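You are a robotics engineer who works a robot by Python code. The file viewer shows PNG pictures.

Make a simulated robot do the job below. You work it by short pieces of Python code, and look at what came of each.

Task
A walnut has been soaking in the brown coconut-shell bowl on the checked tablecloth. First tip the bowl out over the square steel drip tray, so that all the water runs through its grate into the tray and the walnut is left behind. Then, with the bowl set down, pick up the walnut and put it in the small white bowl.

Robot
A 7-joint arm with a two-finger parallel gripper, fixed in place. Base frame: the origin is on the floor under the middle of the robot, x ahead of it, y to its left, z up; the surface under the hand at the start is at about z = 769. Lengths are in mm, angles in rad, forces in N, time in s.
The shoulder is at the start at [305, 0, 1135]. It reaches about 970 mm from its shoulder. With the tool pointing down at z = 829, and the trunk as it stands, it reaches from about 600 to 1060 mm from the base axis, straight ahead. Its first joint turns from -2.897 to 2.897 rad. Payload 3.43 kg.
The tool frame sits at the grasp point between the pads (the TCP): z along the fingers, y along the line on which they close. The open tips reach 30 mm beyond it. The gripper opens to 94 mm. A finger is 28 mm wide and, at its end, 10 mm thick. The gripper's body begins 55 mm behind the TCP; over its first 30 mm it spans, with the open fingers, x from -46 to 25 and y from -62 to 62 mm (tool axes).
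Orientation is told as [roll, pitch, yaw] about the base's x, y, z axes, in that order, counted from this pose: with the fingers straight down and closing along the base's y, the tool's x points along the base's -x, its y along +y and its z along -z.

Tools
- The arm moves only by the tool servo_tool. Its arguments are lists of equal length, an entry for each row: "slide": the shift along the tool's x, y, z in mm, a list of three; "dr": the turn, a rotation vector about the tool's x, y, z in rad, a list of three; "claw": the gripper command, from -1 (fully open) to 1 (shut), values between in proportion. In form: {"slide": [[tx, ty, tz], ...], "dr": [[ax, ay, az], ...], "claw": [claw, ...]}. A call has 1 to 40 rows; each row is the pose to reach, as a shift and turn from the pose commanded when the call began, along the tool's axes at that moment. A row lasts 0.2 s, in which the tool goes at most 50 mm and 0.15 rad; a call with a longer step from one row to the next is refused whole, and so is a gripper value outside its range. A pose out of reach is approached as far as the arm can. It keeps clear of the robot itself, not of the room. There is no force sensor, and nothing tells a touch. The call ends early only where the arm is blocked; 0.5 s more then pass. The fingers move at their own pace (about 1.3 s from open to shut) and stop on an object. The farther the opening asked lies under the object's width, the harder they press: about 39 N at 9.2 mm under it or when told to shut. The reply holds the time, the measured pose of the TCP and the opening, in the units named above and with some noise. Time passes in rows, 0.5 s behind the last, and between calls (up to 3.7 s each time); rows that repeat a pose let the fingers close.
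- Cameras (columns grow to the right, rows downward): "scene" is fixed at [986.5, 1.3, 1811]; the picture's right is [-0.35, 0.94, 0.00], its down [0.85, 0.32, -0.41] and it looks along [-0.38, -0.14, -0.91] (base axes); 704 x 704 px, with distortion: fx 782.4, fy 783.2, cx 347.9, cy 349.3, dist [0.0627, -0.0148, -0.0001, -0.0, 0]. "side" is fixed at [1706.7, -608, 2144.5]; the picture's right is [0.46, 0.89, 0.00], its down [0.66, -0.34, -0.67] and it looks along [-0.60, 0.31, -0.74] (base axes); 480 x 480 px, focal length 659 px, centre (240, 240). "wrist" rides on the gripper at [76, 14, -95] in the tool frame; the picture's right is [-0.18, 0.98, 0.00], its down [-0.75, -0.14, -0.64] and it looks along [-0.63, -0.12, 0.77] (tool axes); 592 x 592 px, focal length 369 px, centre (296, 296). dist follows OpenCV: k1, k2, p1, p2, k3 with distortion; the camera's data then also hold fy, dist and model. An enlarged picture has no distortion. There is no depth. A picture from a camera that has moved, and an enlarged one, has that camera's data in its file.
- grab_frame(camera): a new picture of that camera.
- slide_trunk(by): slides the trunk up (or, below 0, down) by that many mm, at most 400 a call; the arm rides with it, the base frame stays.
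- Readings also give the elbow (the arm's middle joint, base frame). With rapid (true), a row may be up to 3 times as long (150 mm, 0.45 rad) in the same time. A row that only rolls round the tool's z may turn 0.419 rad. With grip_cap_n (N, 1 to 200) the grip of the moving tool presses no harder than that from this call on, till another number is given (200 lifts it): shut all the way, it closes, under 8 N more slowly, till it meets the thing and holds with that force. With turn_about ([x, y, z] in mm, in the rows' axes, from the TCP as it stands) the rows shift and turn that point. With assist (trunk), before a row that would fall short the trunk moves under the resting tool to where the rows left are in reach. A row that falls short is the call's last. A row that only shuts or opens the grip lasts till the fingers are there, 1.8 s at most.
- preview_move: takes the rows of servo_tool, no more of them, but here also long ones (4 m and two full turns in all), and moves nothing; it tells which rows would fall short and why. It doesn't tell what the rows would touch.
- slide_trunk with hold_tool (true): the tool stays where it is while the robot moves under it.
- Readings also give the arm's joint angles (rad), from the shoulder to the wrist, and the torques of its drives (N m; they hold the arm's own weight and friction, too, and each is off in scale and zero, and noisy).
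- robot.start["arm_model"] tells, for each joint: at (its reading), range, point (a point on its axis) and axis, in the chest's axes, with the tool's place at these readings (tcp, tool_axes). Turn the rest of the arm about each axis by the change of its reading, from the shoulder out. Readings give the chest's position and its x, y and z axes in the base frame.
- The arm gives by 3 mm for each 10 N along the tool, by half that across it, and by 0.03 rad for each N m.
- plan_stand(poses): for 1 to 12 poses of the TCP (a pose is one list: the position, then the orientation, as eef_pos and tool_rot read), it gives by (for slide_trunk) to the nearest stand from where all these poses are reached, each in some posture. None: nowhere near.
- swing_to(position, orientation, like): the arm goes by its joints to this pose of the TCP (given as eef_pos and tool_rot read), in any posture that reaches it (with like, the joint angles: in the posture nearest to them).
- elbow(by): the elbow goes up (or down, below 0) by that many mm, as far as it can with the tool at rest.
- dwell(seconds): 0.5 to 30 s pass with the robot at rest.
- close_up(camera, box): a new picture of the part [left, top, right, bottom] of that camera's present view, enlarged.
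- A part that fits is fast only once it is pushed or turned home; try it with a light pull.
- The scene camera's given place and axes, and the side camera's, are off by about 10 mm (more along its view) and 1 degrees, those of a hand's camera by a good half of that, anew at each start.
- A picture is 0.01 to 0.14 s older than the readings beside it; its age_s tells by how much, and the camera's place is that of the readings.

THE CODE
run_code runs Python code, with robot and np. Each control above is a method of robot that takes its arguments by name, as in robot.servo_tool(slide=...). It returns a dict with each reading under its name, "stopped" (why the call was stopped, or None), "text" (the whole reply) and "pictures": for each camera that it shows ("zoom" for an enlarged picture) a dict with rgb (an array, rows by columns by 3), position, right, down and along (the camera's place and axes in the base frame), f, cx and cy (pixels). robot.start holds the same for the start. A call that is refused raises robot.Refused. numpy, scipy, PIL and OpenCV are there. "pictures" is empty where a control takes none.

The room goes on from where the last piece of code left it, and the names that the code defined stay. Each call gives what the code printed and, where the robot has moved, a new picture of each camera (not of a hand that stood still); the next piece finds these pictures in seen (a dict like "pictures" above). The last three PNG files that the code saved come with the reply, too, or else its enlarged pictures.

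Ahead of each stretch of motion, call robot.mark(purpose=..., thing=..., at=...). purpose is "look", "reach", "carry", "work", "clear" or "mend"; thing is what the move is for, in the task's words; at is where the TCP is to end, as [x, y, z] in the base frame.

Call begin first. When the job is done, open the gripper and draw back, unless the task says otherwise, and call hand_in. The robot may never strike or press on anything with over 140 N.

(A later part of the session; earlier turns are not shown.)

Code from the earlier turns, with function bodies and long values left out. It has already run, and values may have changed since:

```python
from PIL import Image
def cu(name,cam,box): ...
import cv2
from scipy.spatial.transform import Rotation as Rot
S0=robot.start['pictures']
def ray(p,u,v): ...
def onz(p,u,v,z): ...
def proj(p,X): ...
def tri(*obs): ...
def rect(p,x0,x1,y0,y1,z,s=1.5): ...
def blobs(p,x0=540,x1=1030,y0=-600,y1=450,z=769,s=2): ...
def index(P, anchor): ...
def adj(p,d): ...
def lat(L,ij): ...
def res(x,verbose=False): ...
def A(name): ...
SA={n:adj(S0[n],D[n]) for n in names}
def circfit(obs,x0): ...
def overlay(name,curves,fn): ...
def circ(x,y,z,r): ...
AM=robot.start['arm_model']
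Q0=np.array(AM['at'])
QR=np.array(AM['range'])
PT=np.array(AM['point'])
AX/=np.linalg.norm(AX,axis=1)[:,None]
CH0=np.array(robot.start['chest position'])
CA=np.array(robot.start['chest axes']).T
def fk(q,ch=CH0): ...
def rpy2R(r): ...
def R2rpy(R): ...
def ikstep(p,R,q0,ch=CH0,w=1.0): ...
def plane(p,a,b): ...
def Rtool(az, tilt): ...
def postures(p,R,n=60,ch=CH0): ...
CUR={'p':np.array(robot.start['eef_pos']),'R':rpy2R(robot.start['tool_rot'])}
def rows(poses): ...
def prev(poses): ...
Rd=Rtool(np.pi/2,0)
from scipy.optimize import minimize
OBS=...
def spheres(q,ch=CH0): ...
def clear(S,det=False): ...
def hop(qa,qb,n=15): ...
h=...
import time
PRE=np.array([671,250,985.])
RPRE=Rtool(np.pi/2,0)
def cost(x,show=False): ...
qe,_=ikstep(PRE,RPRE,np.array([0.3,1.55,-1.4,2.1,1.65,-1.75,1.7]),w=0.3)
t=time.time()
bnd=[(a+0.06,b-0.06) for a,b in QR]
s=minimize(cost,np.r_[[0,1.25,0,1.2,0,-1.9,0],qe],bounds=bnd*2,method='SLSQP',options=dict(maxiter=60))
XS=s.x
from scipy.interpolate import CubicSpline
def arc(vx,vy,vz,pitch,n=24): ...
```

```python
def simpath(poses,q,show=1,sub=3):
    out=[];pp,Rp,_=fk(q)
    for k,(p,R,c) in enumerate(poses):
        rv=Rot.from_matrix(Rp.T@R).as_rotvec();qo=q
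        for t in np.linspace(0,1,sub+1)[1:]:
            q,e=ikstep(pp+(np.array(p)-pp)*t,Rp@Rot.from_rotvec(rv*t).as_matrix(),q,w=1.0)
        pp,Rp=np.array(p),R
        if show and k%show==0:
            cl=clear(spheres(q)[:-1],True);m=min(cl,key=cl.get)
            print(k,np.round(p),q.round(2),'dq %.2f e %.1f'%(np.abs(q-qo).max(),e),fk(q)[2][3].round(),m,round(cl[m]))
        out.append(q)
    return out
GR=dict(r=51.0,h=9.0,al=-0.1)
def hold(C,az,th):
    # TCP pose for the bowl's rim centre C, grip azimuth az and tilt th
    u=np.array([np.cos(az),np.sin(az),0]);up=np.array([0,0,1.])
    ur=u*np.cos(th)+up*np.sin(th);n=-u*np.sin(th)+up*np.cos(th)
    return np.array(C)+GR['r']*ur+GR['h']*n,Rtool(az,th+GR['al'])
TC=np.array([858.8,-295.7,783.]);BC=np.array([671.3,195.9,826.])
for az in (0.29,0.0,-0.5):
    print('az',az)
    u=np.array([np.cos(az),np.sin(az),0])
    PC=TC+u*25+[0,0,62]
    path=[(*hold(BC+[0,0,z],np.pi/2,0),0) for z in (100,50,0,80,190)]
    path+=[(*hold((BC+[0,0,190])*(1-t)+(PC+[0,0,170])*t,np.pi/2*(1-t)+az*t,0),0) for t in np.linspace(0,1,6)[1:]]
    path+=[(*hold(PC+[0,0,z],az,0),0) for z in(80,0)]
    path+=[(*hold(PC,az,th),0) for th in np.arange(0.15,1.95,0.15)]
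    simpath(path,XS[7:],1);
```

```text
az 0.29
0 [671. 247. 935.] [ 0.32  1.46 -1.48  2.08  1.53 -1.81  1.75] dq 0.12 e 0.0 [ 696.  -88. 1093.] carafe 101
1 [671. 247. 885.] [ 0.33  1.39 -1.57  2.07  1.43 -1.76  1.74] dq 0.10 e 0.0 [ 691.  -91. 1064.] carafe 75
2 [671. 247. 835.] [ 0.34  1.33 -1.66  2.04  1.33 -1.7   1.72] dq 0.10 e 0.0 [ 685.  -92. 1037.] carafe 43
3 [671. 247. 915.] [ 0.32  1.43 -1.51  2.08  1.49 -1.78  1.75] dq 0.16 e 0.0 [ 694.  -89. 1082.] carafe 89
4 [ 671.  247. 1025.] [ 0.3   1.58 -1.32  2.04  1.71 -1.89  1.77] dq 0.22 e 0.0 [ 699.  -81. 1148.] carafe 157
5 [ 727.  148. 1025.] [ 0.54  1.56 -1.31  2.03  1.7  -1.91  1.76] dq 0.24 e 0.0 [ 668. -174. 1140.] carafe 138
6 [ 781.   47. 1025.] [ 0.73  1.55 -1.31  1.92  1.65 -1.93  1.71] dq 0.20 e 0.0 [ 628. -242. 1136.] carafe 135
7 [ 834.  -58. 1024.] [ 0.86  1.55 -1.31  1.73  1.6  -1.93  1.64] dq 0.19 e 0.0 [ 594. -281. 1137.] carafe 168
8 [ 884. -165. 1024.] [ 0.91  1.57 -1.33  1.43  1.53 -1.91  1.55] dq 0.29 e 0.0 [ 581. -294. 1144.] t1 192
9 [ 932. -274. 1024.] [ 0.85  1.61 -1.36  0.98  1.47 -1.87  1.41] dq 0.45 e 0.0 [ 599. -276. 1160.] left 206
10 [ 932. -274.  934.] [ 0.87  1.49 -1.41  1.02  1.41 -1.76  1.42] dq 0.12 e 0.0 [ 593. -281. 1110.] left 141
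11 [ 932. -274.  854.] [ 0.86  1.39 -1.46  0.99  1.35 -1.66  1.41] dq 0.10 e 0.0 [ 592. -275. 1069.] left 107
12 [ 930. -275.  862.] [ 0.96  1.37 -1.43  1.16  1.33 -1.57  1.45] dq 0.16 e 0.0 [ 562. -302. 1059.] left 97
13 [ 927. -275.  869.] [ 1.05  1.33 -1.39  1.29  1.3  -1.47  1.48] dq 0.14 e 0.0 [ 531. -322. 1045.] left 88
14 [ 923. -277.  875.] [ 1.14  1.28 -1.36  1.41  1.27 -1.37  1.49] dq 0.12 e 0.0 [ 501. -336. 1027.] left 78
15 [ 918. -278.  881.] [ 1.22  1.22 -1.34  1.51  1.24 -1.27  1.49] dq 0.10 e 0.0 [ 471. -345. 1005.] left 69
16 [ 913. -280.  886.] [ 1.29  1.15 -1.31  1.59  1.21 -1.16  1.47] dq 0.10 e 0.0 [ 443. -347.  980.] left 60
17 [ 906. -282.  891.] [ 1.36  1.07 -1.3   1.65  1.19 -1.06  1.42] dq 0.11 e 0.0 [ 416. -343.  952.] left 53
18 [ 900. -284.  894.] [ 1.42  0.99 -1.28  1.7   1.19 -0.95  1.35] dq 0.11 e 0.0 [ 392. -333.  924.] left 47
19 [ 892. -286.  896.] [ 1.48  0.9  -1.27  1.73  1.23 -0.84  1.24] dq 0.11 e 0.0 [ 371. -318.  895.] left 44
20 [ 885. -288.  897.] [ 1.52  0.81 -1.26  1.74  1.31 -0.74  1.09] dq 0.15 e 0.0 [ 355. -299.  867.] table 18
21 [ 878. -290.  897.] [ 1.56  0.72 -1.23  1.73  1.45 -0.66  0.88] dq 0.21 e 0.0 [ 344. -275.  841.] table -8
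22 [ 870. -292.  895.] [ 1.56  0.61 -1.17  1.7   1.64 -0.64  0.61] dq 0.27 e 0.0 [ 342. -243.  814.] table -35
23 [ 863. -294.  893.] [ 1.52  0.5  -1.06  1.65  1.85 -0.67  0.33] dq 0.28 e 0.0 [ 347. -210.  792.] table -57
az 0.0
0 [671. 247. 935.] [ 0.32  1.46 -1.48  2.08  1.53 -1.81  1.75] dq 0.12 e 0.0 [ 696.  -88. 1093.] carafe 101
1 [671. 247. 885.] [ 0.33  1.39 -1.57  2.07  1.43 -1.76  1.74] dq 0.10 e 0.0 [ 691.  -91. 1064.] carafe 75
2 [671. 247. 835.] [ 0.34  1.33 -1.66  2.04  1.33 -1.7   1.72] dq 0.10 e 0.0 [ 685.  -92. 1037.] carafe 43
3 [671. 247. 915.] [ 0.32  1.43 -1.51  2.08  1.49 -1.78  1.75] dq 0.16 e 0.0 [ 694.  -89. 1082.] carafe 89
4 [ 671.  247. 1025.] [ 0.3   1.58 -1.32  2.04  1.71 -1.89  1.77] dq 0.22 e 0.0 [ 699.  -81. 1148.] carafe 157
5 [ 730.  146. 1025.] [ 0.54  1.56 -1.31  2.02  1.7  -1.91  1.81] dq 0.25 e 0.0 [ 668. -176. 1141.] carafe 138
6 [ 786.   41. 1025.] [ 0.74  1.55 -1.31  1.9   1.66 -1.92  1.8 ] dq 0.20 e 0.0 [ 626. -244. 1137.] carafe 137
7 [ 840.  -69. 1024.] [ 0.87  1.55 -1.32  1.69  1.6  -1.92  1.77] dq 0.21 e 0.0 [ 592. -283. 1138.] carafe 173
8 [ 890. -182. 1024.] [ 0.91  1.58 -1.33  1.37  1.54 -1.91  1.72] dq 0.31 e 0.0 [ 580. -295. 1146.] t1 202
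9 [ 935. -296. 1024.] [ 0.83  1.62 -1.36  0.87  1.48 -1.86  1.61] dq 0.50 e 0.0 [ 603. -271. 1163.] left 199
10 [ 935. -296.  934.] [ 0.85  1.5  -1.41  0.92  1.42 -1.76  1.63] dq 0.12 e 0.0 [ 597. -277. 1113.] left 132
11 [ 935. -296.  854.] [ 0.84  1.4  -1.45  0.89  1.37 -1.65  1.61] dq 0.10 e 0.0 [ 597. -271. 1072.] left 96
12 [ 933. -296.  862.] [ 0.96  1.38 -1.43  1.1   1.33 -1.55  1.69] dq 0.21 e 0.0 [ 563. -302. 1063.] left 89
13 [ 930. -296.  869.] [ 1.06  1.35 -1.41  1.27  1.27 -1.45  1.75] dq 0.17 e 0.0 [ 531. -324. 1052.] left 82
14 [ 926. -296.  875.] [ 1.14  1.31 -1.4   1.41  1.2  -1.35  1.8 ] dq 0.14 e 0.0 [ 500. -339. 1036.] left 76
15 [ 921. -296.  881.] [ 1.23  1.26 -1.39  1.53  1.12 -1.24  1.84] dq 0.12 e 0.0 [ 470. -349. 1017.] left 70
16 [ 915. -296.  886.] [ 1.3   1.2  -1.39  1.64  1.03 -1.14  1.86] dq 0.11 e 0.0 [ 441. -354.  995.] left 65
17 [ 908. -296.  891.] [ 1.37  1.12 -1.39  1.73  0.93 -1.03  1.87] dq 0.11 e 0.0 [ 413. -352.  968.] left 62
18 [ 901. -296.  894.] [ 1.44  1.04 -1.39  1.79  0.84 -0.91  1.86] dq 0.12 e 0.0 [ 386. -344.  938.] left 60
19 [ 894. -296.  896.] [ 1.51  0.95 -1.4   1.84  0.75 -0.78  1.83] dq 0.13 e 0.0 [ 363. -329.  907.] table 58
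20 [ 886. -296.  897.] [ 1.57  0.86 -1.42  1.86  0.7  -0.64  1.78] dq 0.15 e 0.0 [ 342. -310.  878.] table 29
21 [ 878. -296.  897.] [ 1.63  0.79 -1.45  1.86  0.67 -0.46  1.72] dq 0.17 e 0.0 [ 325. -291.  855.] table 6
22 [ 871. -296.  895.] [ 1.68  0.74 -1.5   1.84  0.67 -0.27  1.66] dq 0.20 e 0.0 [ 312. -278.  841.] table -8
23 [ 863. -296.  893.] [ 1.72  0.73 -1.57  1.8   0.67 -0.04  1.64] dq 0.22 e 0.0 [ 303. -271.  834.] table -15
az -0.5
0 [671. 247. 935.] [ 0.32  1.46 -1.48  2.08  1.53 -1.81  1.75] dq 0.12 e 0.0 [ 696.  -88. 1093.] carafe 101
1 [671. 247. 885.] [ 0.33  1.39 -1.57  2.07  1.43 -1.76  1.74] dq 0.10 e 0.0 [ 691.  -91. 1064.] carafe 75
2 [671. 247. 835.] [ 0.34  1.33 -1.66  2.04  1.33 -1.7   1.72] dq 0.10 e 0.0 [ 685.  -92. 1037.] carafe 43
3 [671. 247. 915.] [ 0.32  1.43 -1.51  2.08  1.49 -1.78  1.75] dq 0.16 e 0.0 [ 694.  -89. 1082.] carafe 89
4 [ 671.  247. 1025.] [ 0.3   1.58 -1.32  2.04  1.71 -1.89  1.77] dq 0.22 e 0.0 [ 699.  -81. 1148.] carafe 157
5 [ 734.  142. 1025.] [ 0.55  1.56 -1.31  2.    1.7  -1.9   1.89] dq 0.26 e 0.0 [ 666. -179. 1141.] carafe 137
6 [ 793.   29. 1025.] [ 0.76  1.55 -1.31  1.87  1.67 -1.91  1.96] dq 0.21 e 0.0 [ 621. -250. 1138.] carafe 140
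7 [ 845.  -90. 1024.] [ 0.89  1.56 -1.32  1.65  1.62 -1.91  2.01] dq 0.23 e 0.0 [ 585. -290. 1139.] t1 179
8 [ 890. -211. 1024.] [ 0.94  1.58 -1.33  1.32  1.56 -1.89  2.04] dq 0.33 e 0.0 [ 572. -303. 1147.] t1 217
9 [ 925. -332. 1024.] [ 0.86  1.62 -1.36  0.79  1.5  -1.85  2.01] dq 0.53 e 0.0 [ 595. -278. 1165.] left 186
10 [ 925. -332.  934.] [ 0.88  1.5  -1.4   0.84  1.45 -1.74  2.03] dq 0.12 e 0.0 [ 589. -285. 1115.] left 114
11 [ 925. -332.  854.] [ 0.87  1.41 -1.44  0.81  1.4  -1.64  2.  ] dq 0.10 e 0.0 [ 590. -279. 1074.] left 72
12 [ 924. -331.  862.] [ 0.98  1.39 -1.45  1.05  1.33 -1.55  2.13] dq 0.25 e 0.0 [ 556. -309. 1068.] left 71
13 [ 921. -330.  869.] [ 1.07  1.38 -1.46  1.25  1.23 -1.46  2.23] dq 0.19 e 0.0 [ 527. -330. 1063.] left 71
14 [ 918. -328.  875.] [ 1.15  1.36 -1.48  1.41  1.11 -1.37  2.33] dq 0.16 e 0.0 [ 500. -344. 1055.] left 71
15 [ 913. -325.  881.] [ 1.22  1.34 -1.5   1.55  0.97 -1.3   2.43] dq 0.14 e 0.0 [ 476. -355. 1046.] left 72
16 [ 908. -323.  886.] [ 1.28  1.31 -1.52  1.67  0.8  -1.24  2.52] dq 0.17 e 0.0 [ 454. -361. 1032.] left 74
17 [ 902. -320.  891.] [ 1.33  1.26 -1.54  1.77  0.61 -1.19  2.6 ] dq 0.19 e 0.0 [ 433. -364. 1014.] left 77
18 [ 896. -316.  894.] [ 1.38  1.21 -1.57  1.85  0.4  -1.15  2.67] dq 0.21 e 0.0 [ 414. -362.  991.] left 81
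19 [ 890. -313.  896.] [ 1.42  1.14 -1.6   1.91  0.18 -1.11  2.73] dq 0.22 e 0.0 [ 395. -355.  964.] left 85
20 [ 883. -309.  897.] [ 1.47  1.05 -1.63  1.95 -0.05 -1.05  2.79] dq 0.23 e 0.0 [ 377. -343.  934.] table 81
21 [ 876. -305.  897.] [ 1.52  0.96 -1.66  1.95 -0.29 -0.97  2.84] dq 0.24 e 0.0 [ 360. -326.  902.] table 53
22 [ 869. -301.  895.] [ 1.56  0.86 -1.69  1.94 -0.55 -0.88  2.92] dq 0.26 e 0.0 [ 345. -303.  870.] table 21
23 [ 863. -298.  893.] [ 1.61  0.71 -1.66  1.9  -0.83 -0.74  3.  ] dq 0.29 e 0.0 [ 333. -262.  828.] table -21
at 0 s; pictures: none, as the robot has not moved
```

```python
def withelbow(p,R,q,ez):
    for _ in range(60):
        e=fk(q)[2][3][2]
        if abs(e-ez)<3:break
        q2=q.copy();q2[1]+=np.clip((ez-e)/400*2,-0.15,0.15);q,_=ikstep(p,R,q2,w=0.1)
    return q
for ez,az in ((1220,0.29),(1280,0.29),(1320,0.29),(1280,0.6)):
    q=withelbow(PRE,RPRE,XS[7:],ez);print('ez',ez,az,q,{k:round(float(v),1) for k,v in hop(XS[:7],q).items() if np.isscalar(v)})
    u=np.array([np.cos(az),np.sin(az),0])
    PC=TC+u*25+[0,0,62]
    path=[(*hold(BC+[0,0,z],np.pi/2,0),0) for z in (100,50,0,80,190)]
    path+=[(*hold((BC+[0,0,190])*(1-t)+(PC+[0,0,170])*t,np.pi/2*(1-t)+az*t,0),0) for t in np.linspace(0,1,6)[1:]]
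    path+=[(*hold(PC+[0,0,z],az,0),0) for z in(80,0)]
    path+=[(*hold(PC,az,th),0) for th in np.arange(0.15,2.0,0.15)]
    simpath(path,q,2);
```

```text
ez 1220 0.29 [ 0.376  1.776 -1.563  2.099  1.752 -1.475  1.716] {'dev': 208.5, 'sink': 0.0, 'len': 723.6, 'rot': 1.1, 'clr': 109.7, 'wz': 1425.7}
0 [671. 247. 935.] [ 0.32  1.74 -1.68  2.08  1.68 -1.49  1.74] dq 0.12 e 0.0 [ 693.  -86. 1199.] carafe 101
2 [671. 247. 835.] [ 0.28  1.61 -1.86  2.04  1.49 -1.4   1.76] dq 0.10 e 0.0 [ 701.  -77. 1139.] carafe 68
4 [ 671.  247. 1025.] [ 0.34  1.85 -1.52  2.04  1.86 -1.59  1.7 ] dq 0.21 e 0.0 [ 681.  -91. 1249.] carafe 170
6 [ 781.   47. 1025.] [ 0.78  1.84 -1.54  1.92  1.84 -1.61  1.65] dq 0.19 e 0.0 [ 608. -244. 1242.] carafe 135
8 [ 884. -165. 1024.] [ 0.93  1.8  -1.62  1.43  1.8  -1.65  1.52] dq 0.29 e 0.0 [ 569. -291. 1225.] t1 192
10 [ 932. -274.  934.] [ 0.87  1.66 -1.73  1.02  1.71 -1.58  1.42] dq 0.11 e 0.0 [ 593. -281. 1163.] left 141
12 [ 930. -275.  862.] [ 0.96  1.55 -1.74  1.16  1.63 -1.36  1.47] dq 0.16 e 0.0 [ 566. -307. 1121.] left 97
14 [ 923. -277.  875.] [ 1.15  1.51 -1.67  1.41  1.54 -1.11  1.54] dq 0.12 e 0.0 [ 503. -351. 1108.] left 78
16 [ 913. -280.  886.] [ 1.32  1.42 -1.62  1.59  1.43 -0.87  1.55] dq 0.12 e 0.0 [ 440. -376. 1073.] left 60
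18 [ 900. -284.  894.] [ 1.46  1.28 -1.59  1.7   1.35 -0.64  1.48] dq 0.12 e 0.0 [ 384. -379. 1019.] left 47
20 [ 885. -288.  897.] [ 1.58  1.11 -1.58  1.74  1.46 -0.41  1.2 ] dq 0.18 e 0.0 [ 340. -360.  955.] left 41
22 [ 870. -292.  895.] [ 1.63  0.77 -1.39  1.7   1.83 -0.46  0.56] dq 0.33 e 0.0 [ 324. -286.  850.] table 1
24 [ 857. -296.  889.] [ 1.53  0.48 -1.09  1.58  2.17 -0.66  0.02] dq 0.25 e 0.0 [ 345. -201.  786.] table -63
ez 1280 0.29 [ 0.366  1.944 -1.684  2.099  1.847 -1.293  1.673] {'dev': 241.9, 'sink': 0.0, 'len': 781.2, 'rot': 1.3, 'clr': 109.7, 'wz': 1442.2}
0 [671. 247. 935.] [ 0.29  1.9  -1.81  2.08  1.78 -1.31  1.71] dq 0.12 e 0.0 [ 682.  -72. 1258.] carafe 101
2 [671. 247. 835.] [ 0.23  1.76 -1.98  2.04  1.58 -1.22  1.77] dq 0.10 e 0.0 [ 700.  -55. 1194.] carafe 68
4 [ 671.  247. 1025.] [ 0.34  2.01 -1.64  2.04  1.95 -1.42  1.64] dq 0.21 e 0.0 [ 661.  -84. 1305.] carafe 170
6 [ 781.   47. 1025.] [ 0.77  2.   -1.68  1.92  1.95 -1.43  1.59] dq 0.19 e 0.0 [ 594. -228. 1300.] carafe 135
8 [ 884. -165. 1024.] [ 0.91  1.93 -1.8   1.43  1.96 -1.51  1.48] dq 0.29 e 0.0 [ 566. -276. 1270.] t1 192
10 [ 932. -274.  934.] [ 0.84  1.75 -1.91  1.02  1.89 -1.48  1.4 ] dq 0.12 e 0.0 [ 596. -273. 1193.] left 141
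12 [ 930. -275.  862.] [ 0.93  1.66 -1.92  1.16  1.81 -1.24  1.46] dq 0.16 e 0.0 [ 573. -301. 1157.] left 97
14 [ 923. -277.  875.] [ 1.12  1.65 -1.85  1.41  1.71 -0.96  1.53] dq 0.14 e 0.0 [ 511. -347. 1157.] left 78
16 [ 913. -280.  886.] [ 1.29  1.59 -1.81  1.59  1.59 -0.68  1.57] dq 0.14 e 0.0 [ 450. -377. 1134.] left 60
18 [ 900. -284.  894.] [ 1.44  1.47 -1.78  1.7   1.46 -0.43  1.55] dq 0.12 e 0.0 [ 393. -392. 1087.] left 47
20 [ 885. -288.  897.] [ 1.56  1.28 -1.74  1.74  1.58 -0.22  1.23] dq 0.24 e 0.0 [ 346. -384. 1015.] left 41
22 [ 870. -292.  895.] [ 1.64  0.81 -1.44  1.7   1.9  -0.41  0.52] dq 0.33 e 0.0 [ 320. -298.  862.] table 13
24 [ 857. -296.  889.] [ 1.55  0.5  -1.12  1.58  2.2  -0.65 -0.01] dq 0.24 e 0.0 [ 342. -207.  789.] table -60
ez 1320 0.29 [ 0.346  2.061 -1.776  2.099  1.922 -1.168  1.63 ] {'dev': 264.2, 'sink': 0.0, 'len': 824.2, 'rot': 1.5, 'clr': 109.7, 'wz': 1452.5}
0 [671. 247. 935.] [ 0.25  2.01 -1.9   2.08  1.85 -1.19  1.68] dq 0.13 e 0.0 [ 670.  -56. 1296.] carafe 101
2 [671. 247. 835.] [ 0.18  1.86 -2.08  2.04  1.64 -1.1   1.77] dq 0.10 e 0.0 [ 695.  -36. 1231.] carafe 68
4 [ 671.  247. 1025.] [ 0.32  2.12 -1.73  2.04  2.02 -1.3   1.59] dq 0.22 e 0.0 [ 644.  -73. 1341.] carafe 170
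6 [ 781.   47. 1025.] [ 0.75  2.12 -1.79  1.92  2.04 -1.31  1.54] dq 0.18 e 0.0 [ 584. -208. 1338.] carafe 135
8 [ 884. -165. 1024.] [ 0.88  2.02 -1.92  1.43  2.07 -1.42  1.43] dq 0.29 e 0.0 [ 566. -261. 1299.] t1 192
10 [ 932. -274.  934.] [ 0.82  1.81 -2.04  1.02  2.01 -1.41  1.37] dq 0.12 e 0.0 [ 600. -264. 1212.] left 141
12 [ 930. -275.  862.] [ 0.9   1.73 -2.05  1.16  1.94 -1.16  1.43] dq 0.16 e 0.0 [ 580. -292. 1180.] left 97
14 [ 923. -277.  875.] [ 1.09  1.74 -1.99  1.41  1.85 -0.85  1.5 ] dq 0.15 e 0.0 [ 520. -338. 1189.] left 78
16 [ 913. -280.  886.] [ 1.26  1.71 -1.95  1.59  1.72 -0.54  1.55] dq 0.15 e 0.0 [ 462. -370. 1176.] left 60
18 [ 900. -284.  894.] [ 1.4   1.62 -1.94  1.7   1.56 -0.25  1.58] dq 0.14 e 0.0 [ 409. -390. 1141.] left 47
20 [ 885. -288.  897.] [ 1.55  1.36 -1.81  1.74  1.66 -0.13  1.21] dq 0.34 e 0.0 [ 351. -390. 1040.] left 41
22 [ 870. -292.  895.] [ 1.65  0.83 -1.46  1.7   1.93 -0.39  0.5 ] dq 0.33 e 0.0 [ 320. -302.  866.] table 17
24 [ 857. -296.  889.] [ 1.56  0.5  -1.14  1.58  2.22 -0.64 -0.01] dq 0.24 e 0.0 [ 341. -209.  790.] table -59
ez 1280 0.6 [ 0.366  1.944 -1.684  2.099  1.847 -1.293  1.673] {'dev': 241.9, 'sink': 0.0, 'len': 781.2, 'rot': 1.3, 'clr': 109.7, 'wz': 1442.2}
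0 [671. 247. 935.] [ 0.29  1.9  -1.81  2.08  1.78 -1.31  1.71] dq 0.12 e 0.0 [ 682.  -72. 1258.] carafe 101
2 [671. 247. 835.] [ 0.23  1.76 -1.98  2.04  1.58 -1.22  1.77] dq 0.10 e 0.0 [ 700.  -55. 1194.] carafe 68
4 [ 671.  247. 1025.] [ 0.34  2.01 -1.64  2.04  1.95 -1.42  1.64] dq 0.21 e 0.0 [ 661.  -84. 1305.] carafe 170
6 [ 774.   52. 1025.] [ 0.77  2.   -1.67  1.95  1.93 -1.43  1.51] dq 0.19 e 0.0 [ 595. -228. 1298.] carafe 133
8 [ 874. -150. 1024.] [ 0.93  1.93 -1.76  1.51  1.92 -1.51  1.3 ] dq 0.26 e 0.0 [ 562. -280. 1270.] t1 184
10 [ 922. -253.  934.] [ 0.88  1.76 -1.88  1.16  1.83 -1.46  1.2 ] dq 0.12 e 0.0 [ 587. -282. 1198.] left 149
12 [ 920. -254.  862.] [ 0.95  1.65 -1.88  1.24  1.77 -1.26  1.21] dq 0.11 e 0.0 [ 566. -307. 1154.] t1 102
14 [ 914. -258.  875.] [ 1.14  1.6  -1.78  1.4   1.77 -1.04  1.18] dq 0.11 e 0.0 [ 507. -349. 1138.] left 80
16 [ 905. -264.  886.] [ 1.3   1.48 -1.69  1.51  1.79 -0.86  1.07] dq 0.09 e 0.0 [ 449. -375. 1095.] left 56
18 [ 894. -272.  894.] [ 1.43  1.3  -1.58  1.56  1.86 -0.75  0.86] dq 0.12 e 0.0 [ 398. -378. 1027.] left 35
20 [ 881. -280.  897.] [ 1.51  1.06 -1.44  1.55  2.   -0.74  0.56] dq 0.16 e 0.0 [ 364. -351.  943.] left 12
22 [ 869. -289.  895.] [ 1.52  0.82 -1.27  1.49  2.18 -0.83  0.24] dq 0.16 e 0.0 [ 357. -301.  870.] left 4
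24 [ 857. -297.  889.] [ 1.44  0.65 -1.08  1.36  2.4  -0.98 -0.05] dq 0.14 e 0.0 [ 371. -252.  826.] table -23
at 0 s; pictures: none, as the robot has not moved
```

```python
for ez,az in ((1220,-0.15),(1300,-0.15),(1220,-0.35),(1300,-0.35)):
    q=withelbow(PRE,RPRE,XS[7:],ez);print('ez',ez,az)
    u=np.array([np.cos(az),np.sin(az),0])
    PC=TC+u*15+[0,0,62]
    path=[(*hold(BC+[0,0,z],np.pi/2,0),0) for z in (100,50,0,80,190)]
    path+=[(*hold((BC+[0,0,190])*(1-t)+(PC+[0,0,170])*t,np.pi/2*(1-t)+az*t,0),0) for t in np.linspace(0,1,6)[1:]]
    path+=[(*hold(PC+[0,0,z],az,0),0) for z in(80,0)]
    Q=simpath(path,q,0)
    simpath([(*hold(PC,az,th),0) for th in np.arange(0.15,2.0,0.15)],Q[-1],2);
```

```text
ez 1220 -0.15
0 [ 922. -305.  862.] [ 0.98  1.58 -1.78  1.13  1.65 -1.33  1.86] dq 0.21 e 0.0 [ 559. -314. 1130.] left 80
2 [ 915. -304.  875.] [ 1.16  1.59 -1.77  1.45  1.45 -1.06  2.06] dq 0.15 e 0.0 [ 498. -355. 1135.] left 72
4 [ 904. -303.  886.] [ 1.32  1.54 -1.76  1.69  1.1  -0.86  2.3 ] dq 0.20 e 0.0 [ 442. -380. 1116.] left 68
6 [ 891. -301.  894.] [ 1.46  1.37 -1.71  1.86  0.64 -0.76  2.47] dq 0.23 e 0.0 [ 386. -386. 1048.] left 68
8 [ 876. -298.  897.] [ 1.59  1.1  -1.66  1.93  0.23 -0.63  2.5 ] dq 0.20 e 0.0 [ 336. -358.  949.] left 72
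10 [ 861. -296.  895.] [ 1.71  0.79 -1.61  1.92 -0.1  -0.37  2.45] dq 0.16 e 0.0 [ 303. -287.  850.] table 1
12 [ 847. -294.  889.] [ 1.77  0.46 -1.48  1.81 -0.3   0.03  2.35] dq 0.22 e 0.0 [ 306. -186.  776.] table -73
ez 1300 -0.15
0 [ 922. -305.  862.] [ 0.93  1.72 -2.05  1.13  1.92 -1.17  1.82] dq 0.21 e 0.0 [ 571. -301. 1178.] left 80
2 [ 915. -304.  875.] [ 1.09  1.8  -2.06  1.45  1.7  -0.81  2.06] dq 0.17 e 0.0 [ 518. -335. 1209.] left 72
4 [ 904. -303.  886.] [ 1.22  1.81 -2.05  1.69  1.19 -0.57  2.49] dq 0.32 e 0.0 [ 471. -360. 1212.] left 68
6 [ 891. -301.  894.] [ 1.41  1.56 -1.88  1.86  0.57 -0.63  2.76] dq 0.28 e 0.0 [ 403. -392. 1120.] left 68
8 [ 876. -298.  897.] [ 1.56  1.25 -1.78  1.93  0.1  -0.61  2.79] dq 0.22 e 0.0 [ 344. -380. 1001.] left 72
10 [ 861. -296.  895.] [ 1.7   0.89 -1.69  1.92 -0.31 -0.4   2.76] dq 0.20 e 0.0 [ 303. -313.  879.] table 30
12 [ 847. -294.  889.] [ 1.77  0.45 -1.47  1.81 -0.59  0.04  2.64] dq 0.24 e 0.0 [ 307. -183.  774.] table -75
ez 1220 -0.35
0 [ 919. -318.  862.] [ 0.99  1.59 -1.81  1.12  1.67 -1.32  2.04] dq 0.22 e 0.0 [ 556. -316. 1134.] left 75
2 [ 912. -315.  875.] [ 1.15  1.63 -1.81  1.46  1.42 -1.06  2.29] dq 0.16 e 0.0 [ 502. -352. 1148.] left 72
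4 [ 902. -312.  886.] [ 1.28  1.6  -1.82  1.71  1.   -0.91  2.6 ] dq 0.23 e 0.0 [ 454. -375. 1138.] left 73
6 [ 889. -307.  894.] [ 1.4   1.45 -1.79  1.88  0.49 -0.9   2.83] dq 0.26 e 0.0 [ 407. -387. 1079.] left 78
8 [ 875. -302.  897.] [ 1.51  1.23 -1.78  1.97 -0.01 -0.88  2.93] dq 0.25 e 0.0 [ 363. -374.  993.] table 81
10 [ 861. -296.  895.] [ 1.63  0.95 -1.76  1.96 -0.52 -0.72  3.  ] dq 0.26 e 0.0 [ 323. -325.  895.] white 37
12 [ 847. -292.  889.] [ 1.74  0.37 -1.47  1.85 -1.1  -0.19  3.  ] dq 0.35 e 0.0 [ 317. -155.  761.] table -88
ez 1300 -0.35
0 [ 919. -318.  862.] [ 0.93  1.74 -2.08  1.12  1.94 -1.15  2.  ] dq 0.22 e 0.0 [ 570. -301. 1182.] left 75
2 [ 912. -315.  875.] [ 1.06  1.84 -2.13  1.46  1.69 -0.8   2.3 ] dq 0.17 e 0.0 [ 525. -327. 1224.] left 72
4 [ 902. -312.  886.] [ 1.17  1.87 -2.12  1.71  1.08 -0.63  2.84] dq 0.36 e 0.0 [ 487. -347. 1233.] left 73
6 [ 889. -307.  894.] [ 1.37  1.58 -1.9   1.88  0.47 -0.83  3.  ] dq 0.27 e 0.0 [ 421. -387. 1126.] left 78
8 [ 875. -302.  897.] [ 1.5   1.28 -1.81  1.97 -0.03 -0.88  3.  ] dq 0.24 e 0.0 [ 367. -380. 1011.] table 81
10 [ 861. -296.  895.] [ 1.63  0.95 -1.76  1.96 -0.52 -0.72  3.  ] dq 0.25 e 0.0 [ 323. -325.  895.] white 37
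12 [ 847. -292.  889.] [ 1.74  0.37 -1.47  1.85 -1.1  -0.19  3.  ] dq 0.35 e 0.0 [ 317. -155.  761.] table -88
at 0 s; pictures: none, as the robot has not moved
```

```python
def jac(q):
    R=np.eye(3);t=np.zeros(3);P=[];Ax=[]
    for i in range(7):
        P.append(R@PT[i]+t);Ax.append(R@AX[i])
        a=AX[i];th=q[i]-Q0[i];K=np.array([[0,-a[2],a[1]],[a[2],0,-a[0]],[-a[1],a[0],0]]);Ri=np.eye(3)+np.sin(th)*K+(1-np.cos(th))*K@K
        t=t+R@(PT[i]-Ri@PT[i]);R=R@Ri
    p=R@np.array(AM['tcp'])+t;Rt=R@np.array(AM['tool_axes']).T
    P=np.array(P);Ax=np.array(Ax)
    J=np.r_[CA@np.cross(Ax,p-P).T,300*CA@Ax.T]
    return CA@p,CA@Rt,J
def dls(p,R,q,ch=CH0,W=np.ones(7)):
    for _ in range(12):
        P,Rt,J=jac(q);e=np.r_[p-P-ch,300*Rot.from_matrix(R@Rt.T).as_rotvec()]
        if np.abs(e).max()<0.05:break
        Jw=J*W;dq=W*(Jw.T@np.linalg.solve(Jw@Jw.T+25*np.eye(6),e));q=q+dq*min(1,0.2/np.abs(dq).max())
    return q,np.linalg.norm(e)
def grip(g,beta,flip,r=51,h=9,al=-0.1):
    u=np.array([np.cos(g),np.sin(g),0]);R=Rtool(g,al)@Rot.from_rotvec([0,beta,0]).as_matrix()
    contact=u*50.3+np.array([0,0,-10.])
    p=contact-R[:,2]*19
    if flip:R=R@np.diag([-1,-1,1.])
    return p,R
def tiltR(psi,th): return Rot.from_rotvec(np.array([-np.sin(psi),np.cos(psi),0])*th).as_matrix()
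res_=[]
for psi in np.radians([197,170,150,130,107]):
  for gam in np.radians([90,135,180,225,270]):
    for beta in np.radians([-40,-20,0,20,40]):
        gp,gR=grip(psi+gam,beta,0)
        if (tiltR(psi,1.9)@gR)[2,2]>0.3: continue
        q=np.array([0.86,1.6,-1.75,1.1,1.7,-1.45,1.5]);Q=[];cl=[];E=[];em=0
        PC=TC+[0,0,60]-15*np.array([np.cos(psi),np.sin(psi),0])
        for th in np.arange(0.2,1.91,0.1):
            T=tiltR(psi,th)
            if not Q:
                for _ in range(4):q,e=dls(PC+T@gp,T@gR,q)
                q0=q.copy()
            q,e=dls(PC+T@gp,T@gR,q);Q.append(q);em=max(em,e);S=spheres(q);cl.append(clear(S[:-1]));E.append(S[5][2])
        Q=np.array(Q)
        res_.append([np.degrees(psi),np.degrees(gam),np.degrees(beta),min(E),min(cl),Q[:,5].min(),Q[:,5].max(),Q[:,4].min(),Q[:,4].max(),Q[0,6],Q[-1,6],em])
res_=np.array(res_)
ok=(res_[:,3]>900)&(res_[:,4]>20)&(res_[:,5]>-1.95)&(res_[:,11]<1)
print('psi gam beta minE clr j6min j6max j5min j5max j7a j7b err');print(res_[ok].round(2))
```

```text
psi gam beta minE clr j6min j6max j5min j5max j7a j7b err
[[ 197.    135.    -40.    934.07   26.22   -1.57   -0.47    0.15    1.44    2.36    3.27    0.01]
 [ 170.    135.    -40.   1072.19   62.26   -1.72   -1.1    -0.18    1.58    2.5     4.22    0.05]
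 [ 130.    225.     20.   1078.06   22.64   -1.59   -1.     -0.32    1.79    1.62    2.91    0.03]
 [ 130.    225.     40.   1013.43   21.27   -1.53   -0.82   -0.22    2.02    1.34    2.46    0.04]]
at 0 s; pictures: none, as the robot has not moved
```

```python
res_=[]
for psi in np.radians([197,180,165,150]):
  for gam in np.radians([90,120,150,180,210]):
    for beta in np.radians([-40,-30,-15,0,15]):
        gp,gR=grip(psi+gam,beta,0)
        if (tiltR(psi,1.85)@gR)[2,2]>0.25: continue
        q=np.array([0.85,1.75,-1.95,1.1,1.9,-1.35,1.5]);Q=[];cl=[];E=[];em=0
        PC=TC+[0,0,60]-15*np.array([np.cos(psi),np.sin(psi),0])
        for th in np.arange(0.05,1.86,0.1):
            T=tiltR(psi,th)
            if not Q:
                for _ in range(4):q,e=dls(PC+T@gp,T@gR,q)
            q,e=dls(PC+T@gp,T@gR,q);Q.append(q);em=max(em,e);S=spheres(q);cl.append(clear(S[:-1]));E.append(S[5][2])
        Q=np.array(Q)
        res_.append([np.degrees(psi),np.degrees(gam),np.degrees(beta),E[0],min(E),min(cl),Q[:,5].min(),Q[:,5].max(),Q[:,4].min(),Q[:,4].max(),Q[0,6],Q[-1,6],em])
res_=np.array(res_)
ok=(res_[:,4]>900)&(res_[:,5]>10)
print('psi gam beta E0 minE clr j6min j6max j5min j5max j7a j7b err');print(res_[ok].round(2))
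```

```text
psi gam beta E0 minE clr j6min j6max j5min j5max j7a j7b err
[[ 197.    150.    -40.   1176.58  999.5    55.62   -1.43   -0.7    -0.36    1.57    2.21    3.73    0.06]
 [ 197.    150.    -30.   1180.44  908.47   40.77   -1.38   -0.34   -0.22    1.66    2.13    3.31    0.01]
 [ 197.    150.    -15.   1173.96  908.77   18.18   -1.32    0.11    0.49    1.79    1.99    2.59    0.04]
 [ 197.    210.      0.   1169.92  925.45   17.32   -1.26    0.37    0.78    1.77    1.04    1.28    0.03]
 [ 180.    120.    -40.   1085.77 1056.21   22.25   -1.83   -0.62   -0.02    1.86    2.35    4.11   19.35]
 [ 180.    120.    -30.   1097.05  967.21   13.09   -1.72   -0.48   -0.14    1.93    2.35    3.92    0.05]
 [ 180.    150.    -40.   1140.59 1138.78   64.04   -1.58   -0.92   -0.24    1.69    2.23    4.26    0.04]
 [ 180.    150.    -30.   1155.42 1042.29   44.38   -1.5    -0.79   -0.52    1.76    2.22    4.06    0.03]
 [ 180.    210.     15.   1128.71  902.19   30.54   -1.5     0.08    0.56    1.99    1.02    1.42    0.06]
 [ 165.    120.    -40.   1086.14 1086.14   39.2    -1.9    -0.74   -0.03    1.92    2.54    4.6    33.48]
 [ 165.    120.    -15.   1151.84  916.21   15.06   -1.47   -0.5    -0.71    2.05    2.74    4.31    0.06]
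 [ 165.    150.    -40.   1085.82 1085.82   64.21   -1.72   -1.02    0.14    1.77    2.18    4.58    0.04]
 [ 165.    150.    -30.   1130.1  1130.1    44.4    -1.6    -0.88   -0.19    1.83    2.3     4.44    0.06]
 [ 165.    150.    -15.   1155.98 1022.68   14.14   -1.43   -0.68   -0.71    1.92    2.34    4.15    0.06]
 [ 165.    180.    -40.   1171.09 1164.59   27.67   -1.92   -1.21    0.19    1.57    2.21    4.27    0.01]
 [ 150.    120.    -40.   1087.86 1086.21   38.01   -1.96   -0.87    0.23    2.      2.76    4.94   39.37]
 [ 150.    150.    -40.   1086.51 1086.51   48.74   -1.82   -1.15    0.54    1.83    2.35    4.74   19.82]
 [ 150.    150.    -30.   1094.   1094.     47.24   -1.72   -0.99    0.26    1.9     2.34    4.73    0.05]
 [ 150.    150.    -15.   1152.14 1145.19   14.16   -1.66   -0.78   -0.26    1.97    2.53    4.51    0.07]
 [ 150.    180.    -30.   1154.69 1154.69   21.56   -1.93   -1.15    0.37    1.74    2.22    4.34    0.04]
 [ 150.    210.     15.   1126.9   971.68   14.13   -1.42   -0.6    -0.75    2.05    1.44    2.92    0.06]]
at 0 s; pictures: none, as the robot has not moved
```

```python
def edges(img,cols,r0,r1):
    hsv=cv2.cvtColor(cv2.GaussianBlur(img,(3,3),0),cv2.COLOR_RGB2HSV).astype(int)
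    m=(hsv[...,1]>165)&(hsv[...,2]>120)&(hsv[...,0]>12)&(hsv[...,0]<22)
    o=[]
    for c in cols:
        r=np.nonzero(m[r0:r1,c])[0]+r0
        if len(r):o.append((c,r.min(),r.max()))
    return o,m
a,m1=edges(S0['scene']['rgb'],range(20,500,60),0,260);b,m2=edges(S0['side']['rgb'],[5,40,80,120,160,330,370,410,450],20,240)
print(a,b)
Image.fromarray(np.hstack([S0['scene']['rgb'][:300],np.pad(S0['side']['rgb'][:300],((0,0),(0,0),(0,0)))])).resize((1776,450)).save('pl.png')
```

```text
[(20, np.int64(0), np.int64(58)), (80, np.int64(0), np.int64(78)), (140, np.int64(11), np.int64(97)), (200, np.int64(29), np.int64(116)), (260, np.int64(46), np.int64(135)), (320, np.int64(64), np.int64(154)), (380, np.int64(83), np.int64(171)), (440, np.int64(106), np.int64(190))] [(5, np.int64(171), np.int64(222)), (40, np.int64(160), np.int64(210)), (80, np.int64(147), np.int64(196)), (120, np.int64(135), np.int64(183)), (160, np.int64(136), np.int64(169)), (330, np.int64(72), np.int64(111)), (370, np.int64(59), np.int64(214)), (410, np.int64(47), np.int64(86)), (450, np.int64(35), np.int64(73))]
at 0 s; pictures: pl.png
```

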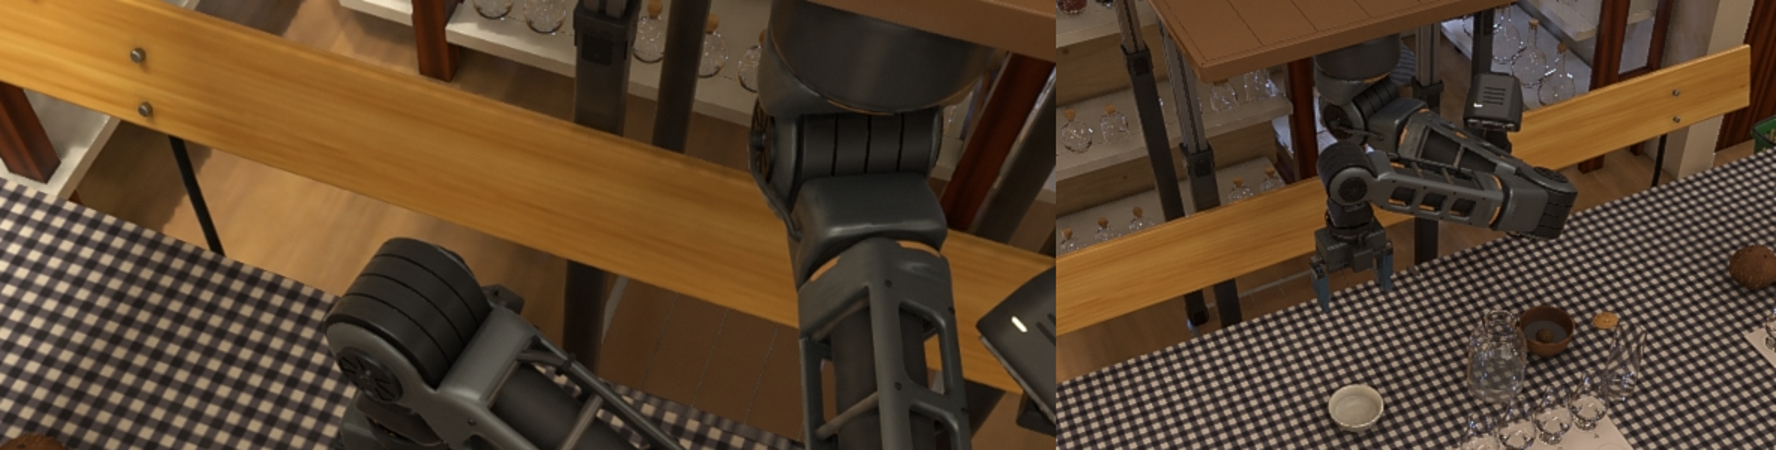

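```python
for nm,a,b in [('top',((140,11),(380,83)),((5,171),(450,35))),('bottom',((20,58),(440,190)),((5,222),(450,73)))]:
    n1,c1=plane(SA['scene'],*a);n2,c2=plane(SA['side'],*b)
    for y in(-400,0,400):print(nm,np.linalg.solve(np.array([n1,n2,[0,1,0]]),[c1,c2,y]))
for z in (700,800,900): print(z,[onz(SA['scene'],u,v,z) for u,v in [(140,11),(380,83),(20,58),(440,190)]],[onz(SA['side'],u,v,z) for u,v in [(5,171),(450,35),(5,222),(450,73)]])
```

```text
top [ 111.725 -400.     855.124]
top [106.558   0.    852.332]
top [101.39  400.    849.539]
bottom [ 188.679 -400.     737.641]
bottom [189.388   0.    742.395]
bottom [190.096 400.    747.15 ]
700 [array([ -23.354, -812.016,  700.   ]), array([ -26.665, -318.955,  700.   ]), array([ 165.31 , -963.902,  700.   ]), array([ 159.685, -139.598,  700.   ])] [array([ -80.036, -548.941,  700.   ]), array([ -87.881, 1292.315,  700.   ]), array([ 150.291, -605.196,  700.   ]), array([ 131.278, 1112.563,  700.   ])]
800 [array([  65.027, -740.412,  800.   ]), array([  62.008, -290.876,  800.   ]), array([ 237.037, -878.891,  800.   ]), array([ 231.909, -127.351,  800.   ])] [array([  44.01 , -553.329,  800.   ]), array([  36.711, 1159.848,  800.   ]), array([ 258.315, -605.671,  800.   ]), array([240.625, 992.6  , 800.   ])]
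900 [array([ 153.408, -668.809,  900.   ]), array([ 150.682, -262.796,  900.   ]), array([ 308.765, -793.881,  900.   ]), array([ 304.133, -115.104,  900.   ])] [array([ 168.056, -557.716,  900.   ]), array([ 161.302, 1027.382,  900.   ]), array([ 366.34 , -606.145,  900.   ]), array([349.972, 872.637, 900.   ])]
at 0 s; pictures: none, as the robot has not moved
```

```python
PRE=np.array([671,249,975.]);RPRE=Rtool(np.pi/2,-0.1)
def cost(x,show=False):
    qv,qe=x[:7],x[7:]
    h1=hop(Q0,qv,9);h2=hop(qv,qe,9);p,R,P=fk(qe)
    c=h1['len']+h2['len']+120*(h1['rot']+h2['rot'])
    c+=np.linalg.norm(p-PRE)**2+1e5*Rot.from_matrix(R.T@RPRE).magnitude()**2
    for h in(h1,h2):c+=0.3*max(0,85-h['clr'])**2+0.3*max(0,h['dev']-170)**2+0.3*max(0,h['sink']-25)**2
    c+=0.1*max(0,1185-P[3][2])**2
    if show:
        for h in(h1,h2):print({k:round(float(v),1) for k,v in h.items() if np.isscalar(v)});print(np.c_[h['P'],h['E']].round(0))
        print(qv,R2rpy(fk(qv)[1]),qe,p)
    return c
s=minimize(cost,XS,bounds=bnd*2,method='SLSQP',options=dict(maxiter=80))
print(cost(s.x,True));XS=s.x
```

```text
{'dev': 170.4, 'sink': 0.0, 'len': 524.8, 'rot': 2.2, 'clr': 82.9, 'wz': 1400.9}
[[ 668. -184. 1093.  684.  137. 1138.]
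 [ 718. -246. 1145.  698.   87. 1123.]
 [ 760. -286. 1211.  705.   36. 1107.]
 [ 797. -299. 1274.  705.  -15. 1091.]
 [ 832. -287. 1317.  698.  -64. 1074.]
 [ 864. -258. 1330.  684. -111. 1056.]
 [ 887. -223. 1310.  664. -156. 1037.]
 [ 895. -191. 1265.  638. -196. 1018.]
 [ 882. -166. 1208.  606. -231.  998.]]
{'dev': 143.1, 'sink': 0.0, 'len': 622.1, 'rot': 1.2, 'clr': 105.9, 'wz': 1357.7}
[[ 882. -166. 1208.  606. -231.  998.]
 [ 888.  -68. 1218.  626. -217. 1023.]
 [ 878.   25. 1212.  643. -201. 1047.]
 [ 855.  106. 1191.  658. -183. 1071.]
 [ 823.  172. 1157.  671. -165. 1095.]
 [ 786.  220. 1115.  680. -146. 1117.]
 [ 746.  248. 1068.  688. -127. 1139.]
 [ 707.  257. 1020.  692. -108. 1161.]
 [ 671.  249.  975.  695.  -89. 1182.]]
[ 0.671  1.13  -0.191  1.776  1.072 -1.947  0.215] [ 0.455 -0.844 -0.038] [ 0.322  1.684 -1.532  2.066  1.705 -1.649  1.746] [671.347 248.637 975.466]
1555.1970263326464
at 0 s; pictures: none, as the robot has not moved
```

```python
def upd(r,setcur=True):
    global LAST
    LAST=r
    if setcur:CUR['p']=np.array(r['eef_pos']);CUR['R']=rpy2R(r['tool_rot'])
    print({k:r[k] for k in('stopped','t','eef_pos','tool_rot','width','joint angles','elbow','chest position') if k in r})
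    return np.array(r['joint angles'])
qv,qe=XS[:7],XS[7:]
robot.mark(purpose='reach',thing='brown coconut-shell bowl',at=PRE.tolist())
pv,Rv,_=fk(qv)
q=upd(robot.swing_to(position=pv.round(1).tolist(),orientation=R2rpy(Rv).round(4).tolist(),like=qv.round(3).tolist()))
h=hop(q,qe);print({k:round(float(v),1) for k,v in h.items() if np.isscalar(v)})
if h['clr']>70 and h['dev']<195 and not LAST['stopped']:
    q=upd(robot.swing_to(position=PRE.tolist(),orientation=R2rpy(RPRE).round(4).tolist(),like=qe.round(3).tolist()))
```

```text
Traceback (most recent call last):
  File "code26", line 11, in <module>
    q=upd(robot.swing_to(position=pv.round(1).tolist(),orientation=R2rpy(Rv).round(4).tolist(),like=qv.round(3).tolist()))
          ~~~~~~~~~~~~~~^^^^^^^^^^^^^^^^^^^^^^^^^^^^^^^^^^^^^^^^^^^^^^^^^^^^^^^^^^^^^^^^^^^^^^^^^^^^^^^^^^^^^^^^^^^^^^^^^
Refused: it found no way there; nothing moved
at 0 s; pictures: scene, wrist, side
```

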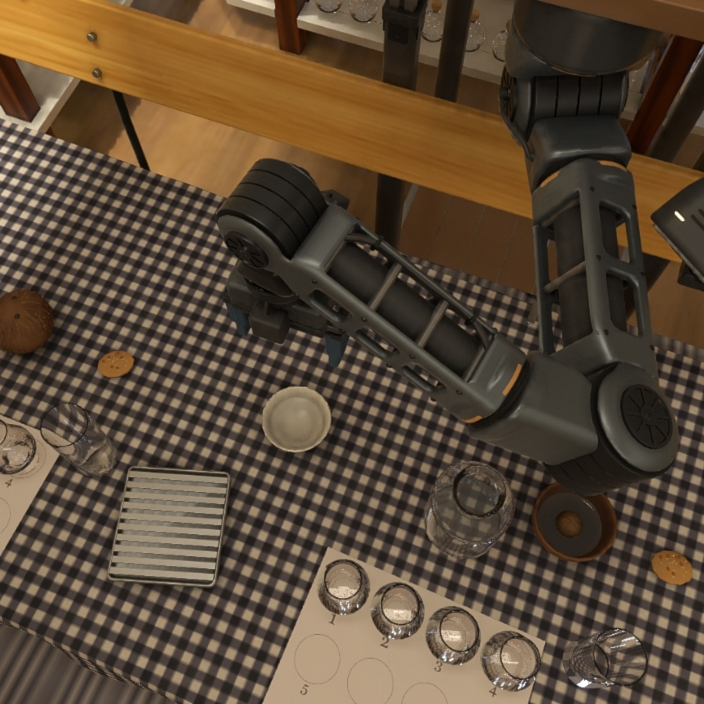

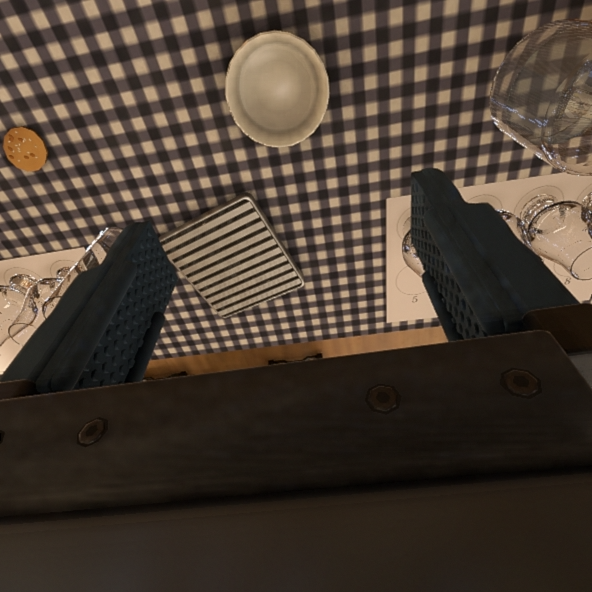

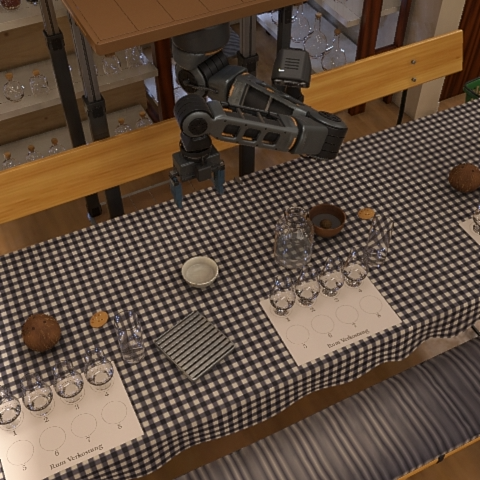

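```python
def hop(qa,qb,n=15):
    T=np.linspace(0,1,n);Q=[qa+(qb-qa)*t for t in T];F=[fk(q) for q in Q];P=np.array([f[0] for f in F])
    d=P[-1]-P[0];t=np.clip((P-P[0])@d/(d@d),0,1);dev=np.linalg.norm(P-P[0]-t[:,None]*d,axis=1).max()
    dev2=np.linalg.norm(P-P[0]-T[:,None]*d,axis=1).max()
    sink=min(P[0,2],P[-1,2])-P[:,2].min()
    return dict(dev=dev,dev2=dev2,sink=sink,len=np.linalg.norm(np.diff(P,axis=0),axis=1).sum(),rot=sum(Rot.from_matrix(F[i][1].T@F[i+1][1]).magnitude() for i in range(n-1)),clr=min(clear(spheres(q)) for q in Q),wz=max(f[2][5][2] for f in F),P=P,E=np.array([f[2][3] for f in F]))
def cost(x,show=False):
    qv,qe=x[:7],x[7:]
    h1=hop(Q0,qv,9);h2=hop(qv,qe,9);p,R,P=fk(qe)
    c=h1['len']+h2['len']+120*(h1['rot']+h2['rot'])
    c+=np.linalg.norm(p-PRE)**2+1e5*Rot.from_matrix(R.T@RPRE).magnitude()**2
    for h in(h1,h2):c+=0.3*max(0,85-h['clr'])**2+0.3*max(0,h['dev2']-160)**2+0.3*max(0,h['sink']-25)**2
    c+=0.1*max(0,1185-P[3][2])**2
    if show:
        for h in(h1,h2):print({k:round(float(v),1) for k,v in h.items() if np.isscalar(v)});print(np.c_[h['P'],h['E']].round(0))
        print(qv,R2rpy(fk(qv)[1]),qe,p)
    return c
b2=bnd*2;b2=list(b2);b2[5]=(-1.55,1)
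s=minimize(cost,XS,bounds=b2,method='SLSQP',options=dict(maxiter=80))
print(cost(s.x,True));XS2=s.x
for qq in (XS[:7],XS2[:7]):
    p_,R_,_=fk(qq);print(robot.plan_stand(poses=[[*p_,*R2rpy(R_)]])['text'])
```

```text
{'dev': 156.3, 'dev2': 178.5, 'sink': 0.0, 'len': 652.6, 'rot': 2.2, 'clr': 129.1, 'wz': 1498.1}
[[ 668. -184. 1093.  684.  137. 1138.]
 [ 738. -231. 1155.  693.  108. 1142.]
 [ 802. -256. 1233.  700.   80. 1147.]
 [ 859. -252. 1315.  705.   51. 1151.]
 [ 907. -224. 1386.  707.   22. 1154.]
 [ 946. -177. 1436.  707.   -6. 1157.]
 [ 978. -121. 1461.  706.  -34. 1159.]
 [1002.  -68. 1462.  702.  -62. 1160.]
 [1017.  -26. 1444.  697.  -89. 1161.]]
{'dev': 175.8, 'dev2': 176.6, 'sink': 0.0, 'len': 764.1, 'rot': 1.6, 'clr': 105.7, 'wz': 1499.4}
[[1017.  -26. 1444.  697.  -89. 1161.]
 [ 986.   56. 1443.  698.  -87. 1164.]
 [ 953.  136. 1417.  698.  -85. 1166.]
 [ 916.  206. 1368.  698.  -83. 1166.]
 [ 875.  261. 1300.  698.  -82. 1165.]
 [ 830.  294. 1219.  699.  -82. 1164.]
 [ 782.  302. 1132.  698.  -83. 1161.]
 [ 729.  287. 1049.  698.  -85. 1158.]
 [ 673.  249.  978.  698.  -89. 1155.]]
[ 0.223  1.537  0.001  1.29   0.699 -1.55   0.045] [ 0.842 -1.241 -0.372] [ 0.318  1.611 -1.474  2.062  1.67  -1.735  1.751] [672.78  248.53  977.659]
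2156.8241723189776
by: 0.0
by: 100.0
at 0 s; pictures: scene, wrist, side
```

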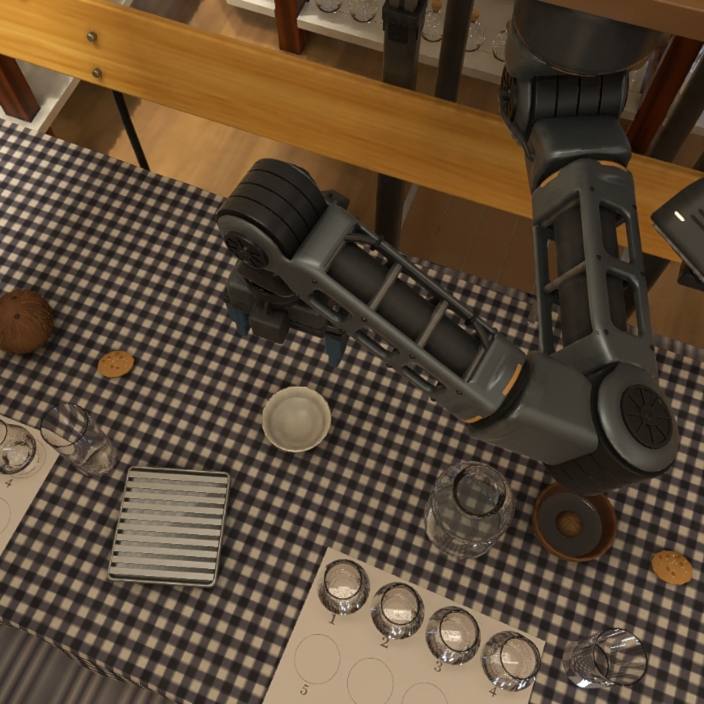

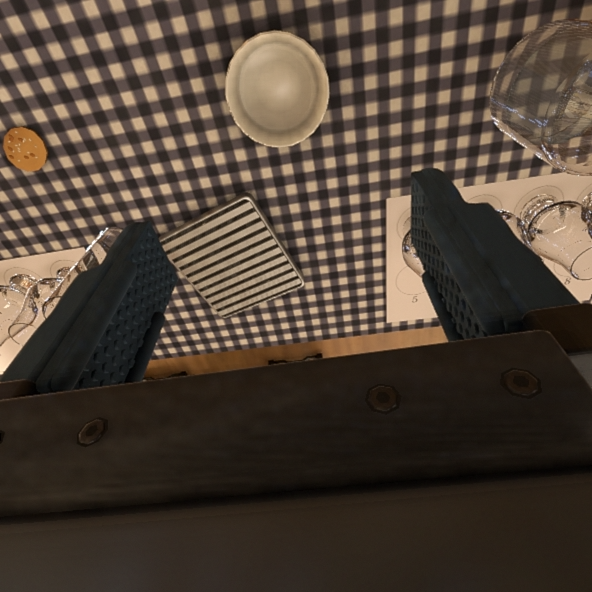

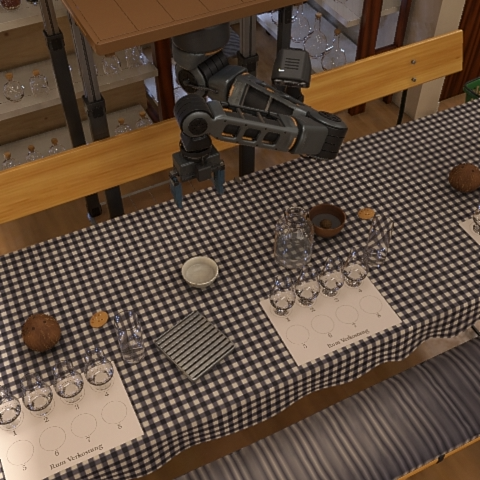

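```python
n1,c1=plane(SA['scene'],(562,2),(700,29));n2,c2=plane(SA['side'],(103,52),(240,17))
for y in(-400,0,200):print(np.linalg.solve(np.array([n1,n2,[0,1,0]]),[c1,c2,y]))
def jl(qa,qb,n=10):
    return [(fk(qa+(qb-qa)*t)[0]+[4,0,-1.5],fk(qa+(qb-qa)*t)[1],-1) for t in np.linspace(0,1,n+1)[1:]]
prev(jl(Q0,XS[:7]));prev(jl(Q0,XS2[:7]));
for z in (1250,1300,1350,1400,1450):
    print(z,robot.plan_stand(poses=[[1017,-26,z,0.842,-1.241,-0.372]])['text'],robot.plan_stand(poses=[[900,-250,z,0.,-1.24,-0.]])['text'])
```

```text
[ 480.915 -400.    1378.976]
[ 355.464    0.    1299.905]
[ 292.738  200.    1260.369]
every row is in reach
every row is in reach
1250 by: 0.0 by: 0.0
1300 by: 0.0 by: 0.0
1350 by: 0.0 by: 0.0
1400 by: 100.0 by: 0.0
1450 by: 100.0 by: 0.0
at 0 s; pictures: scene, wrist, side
```

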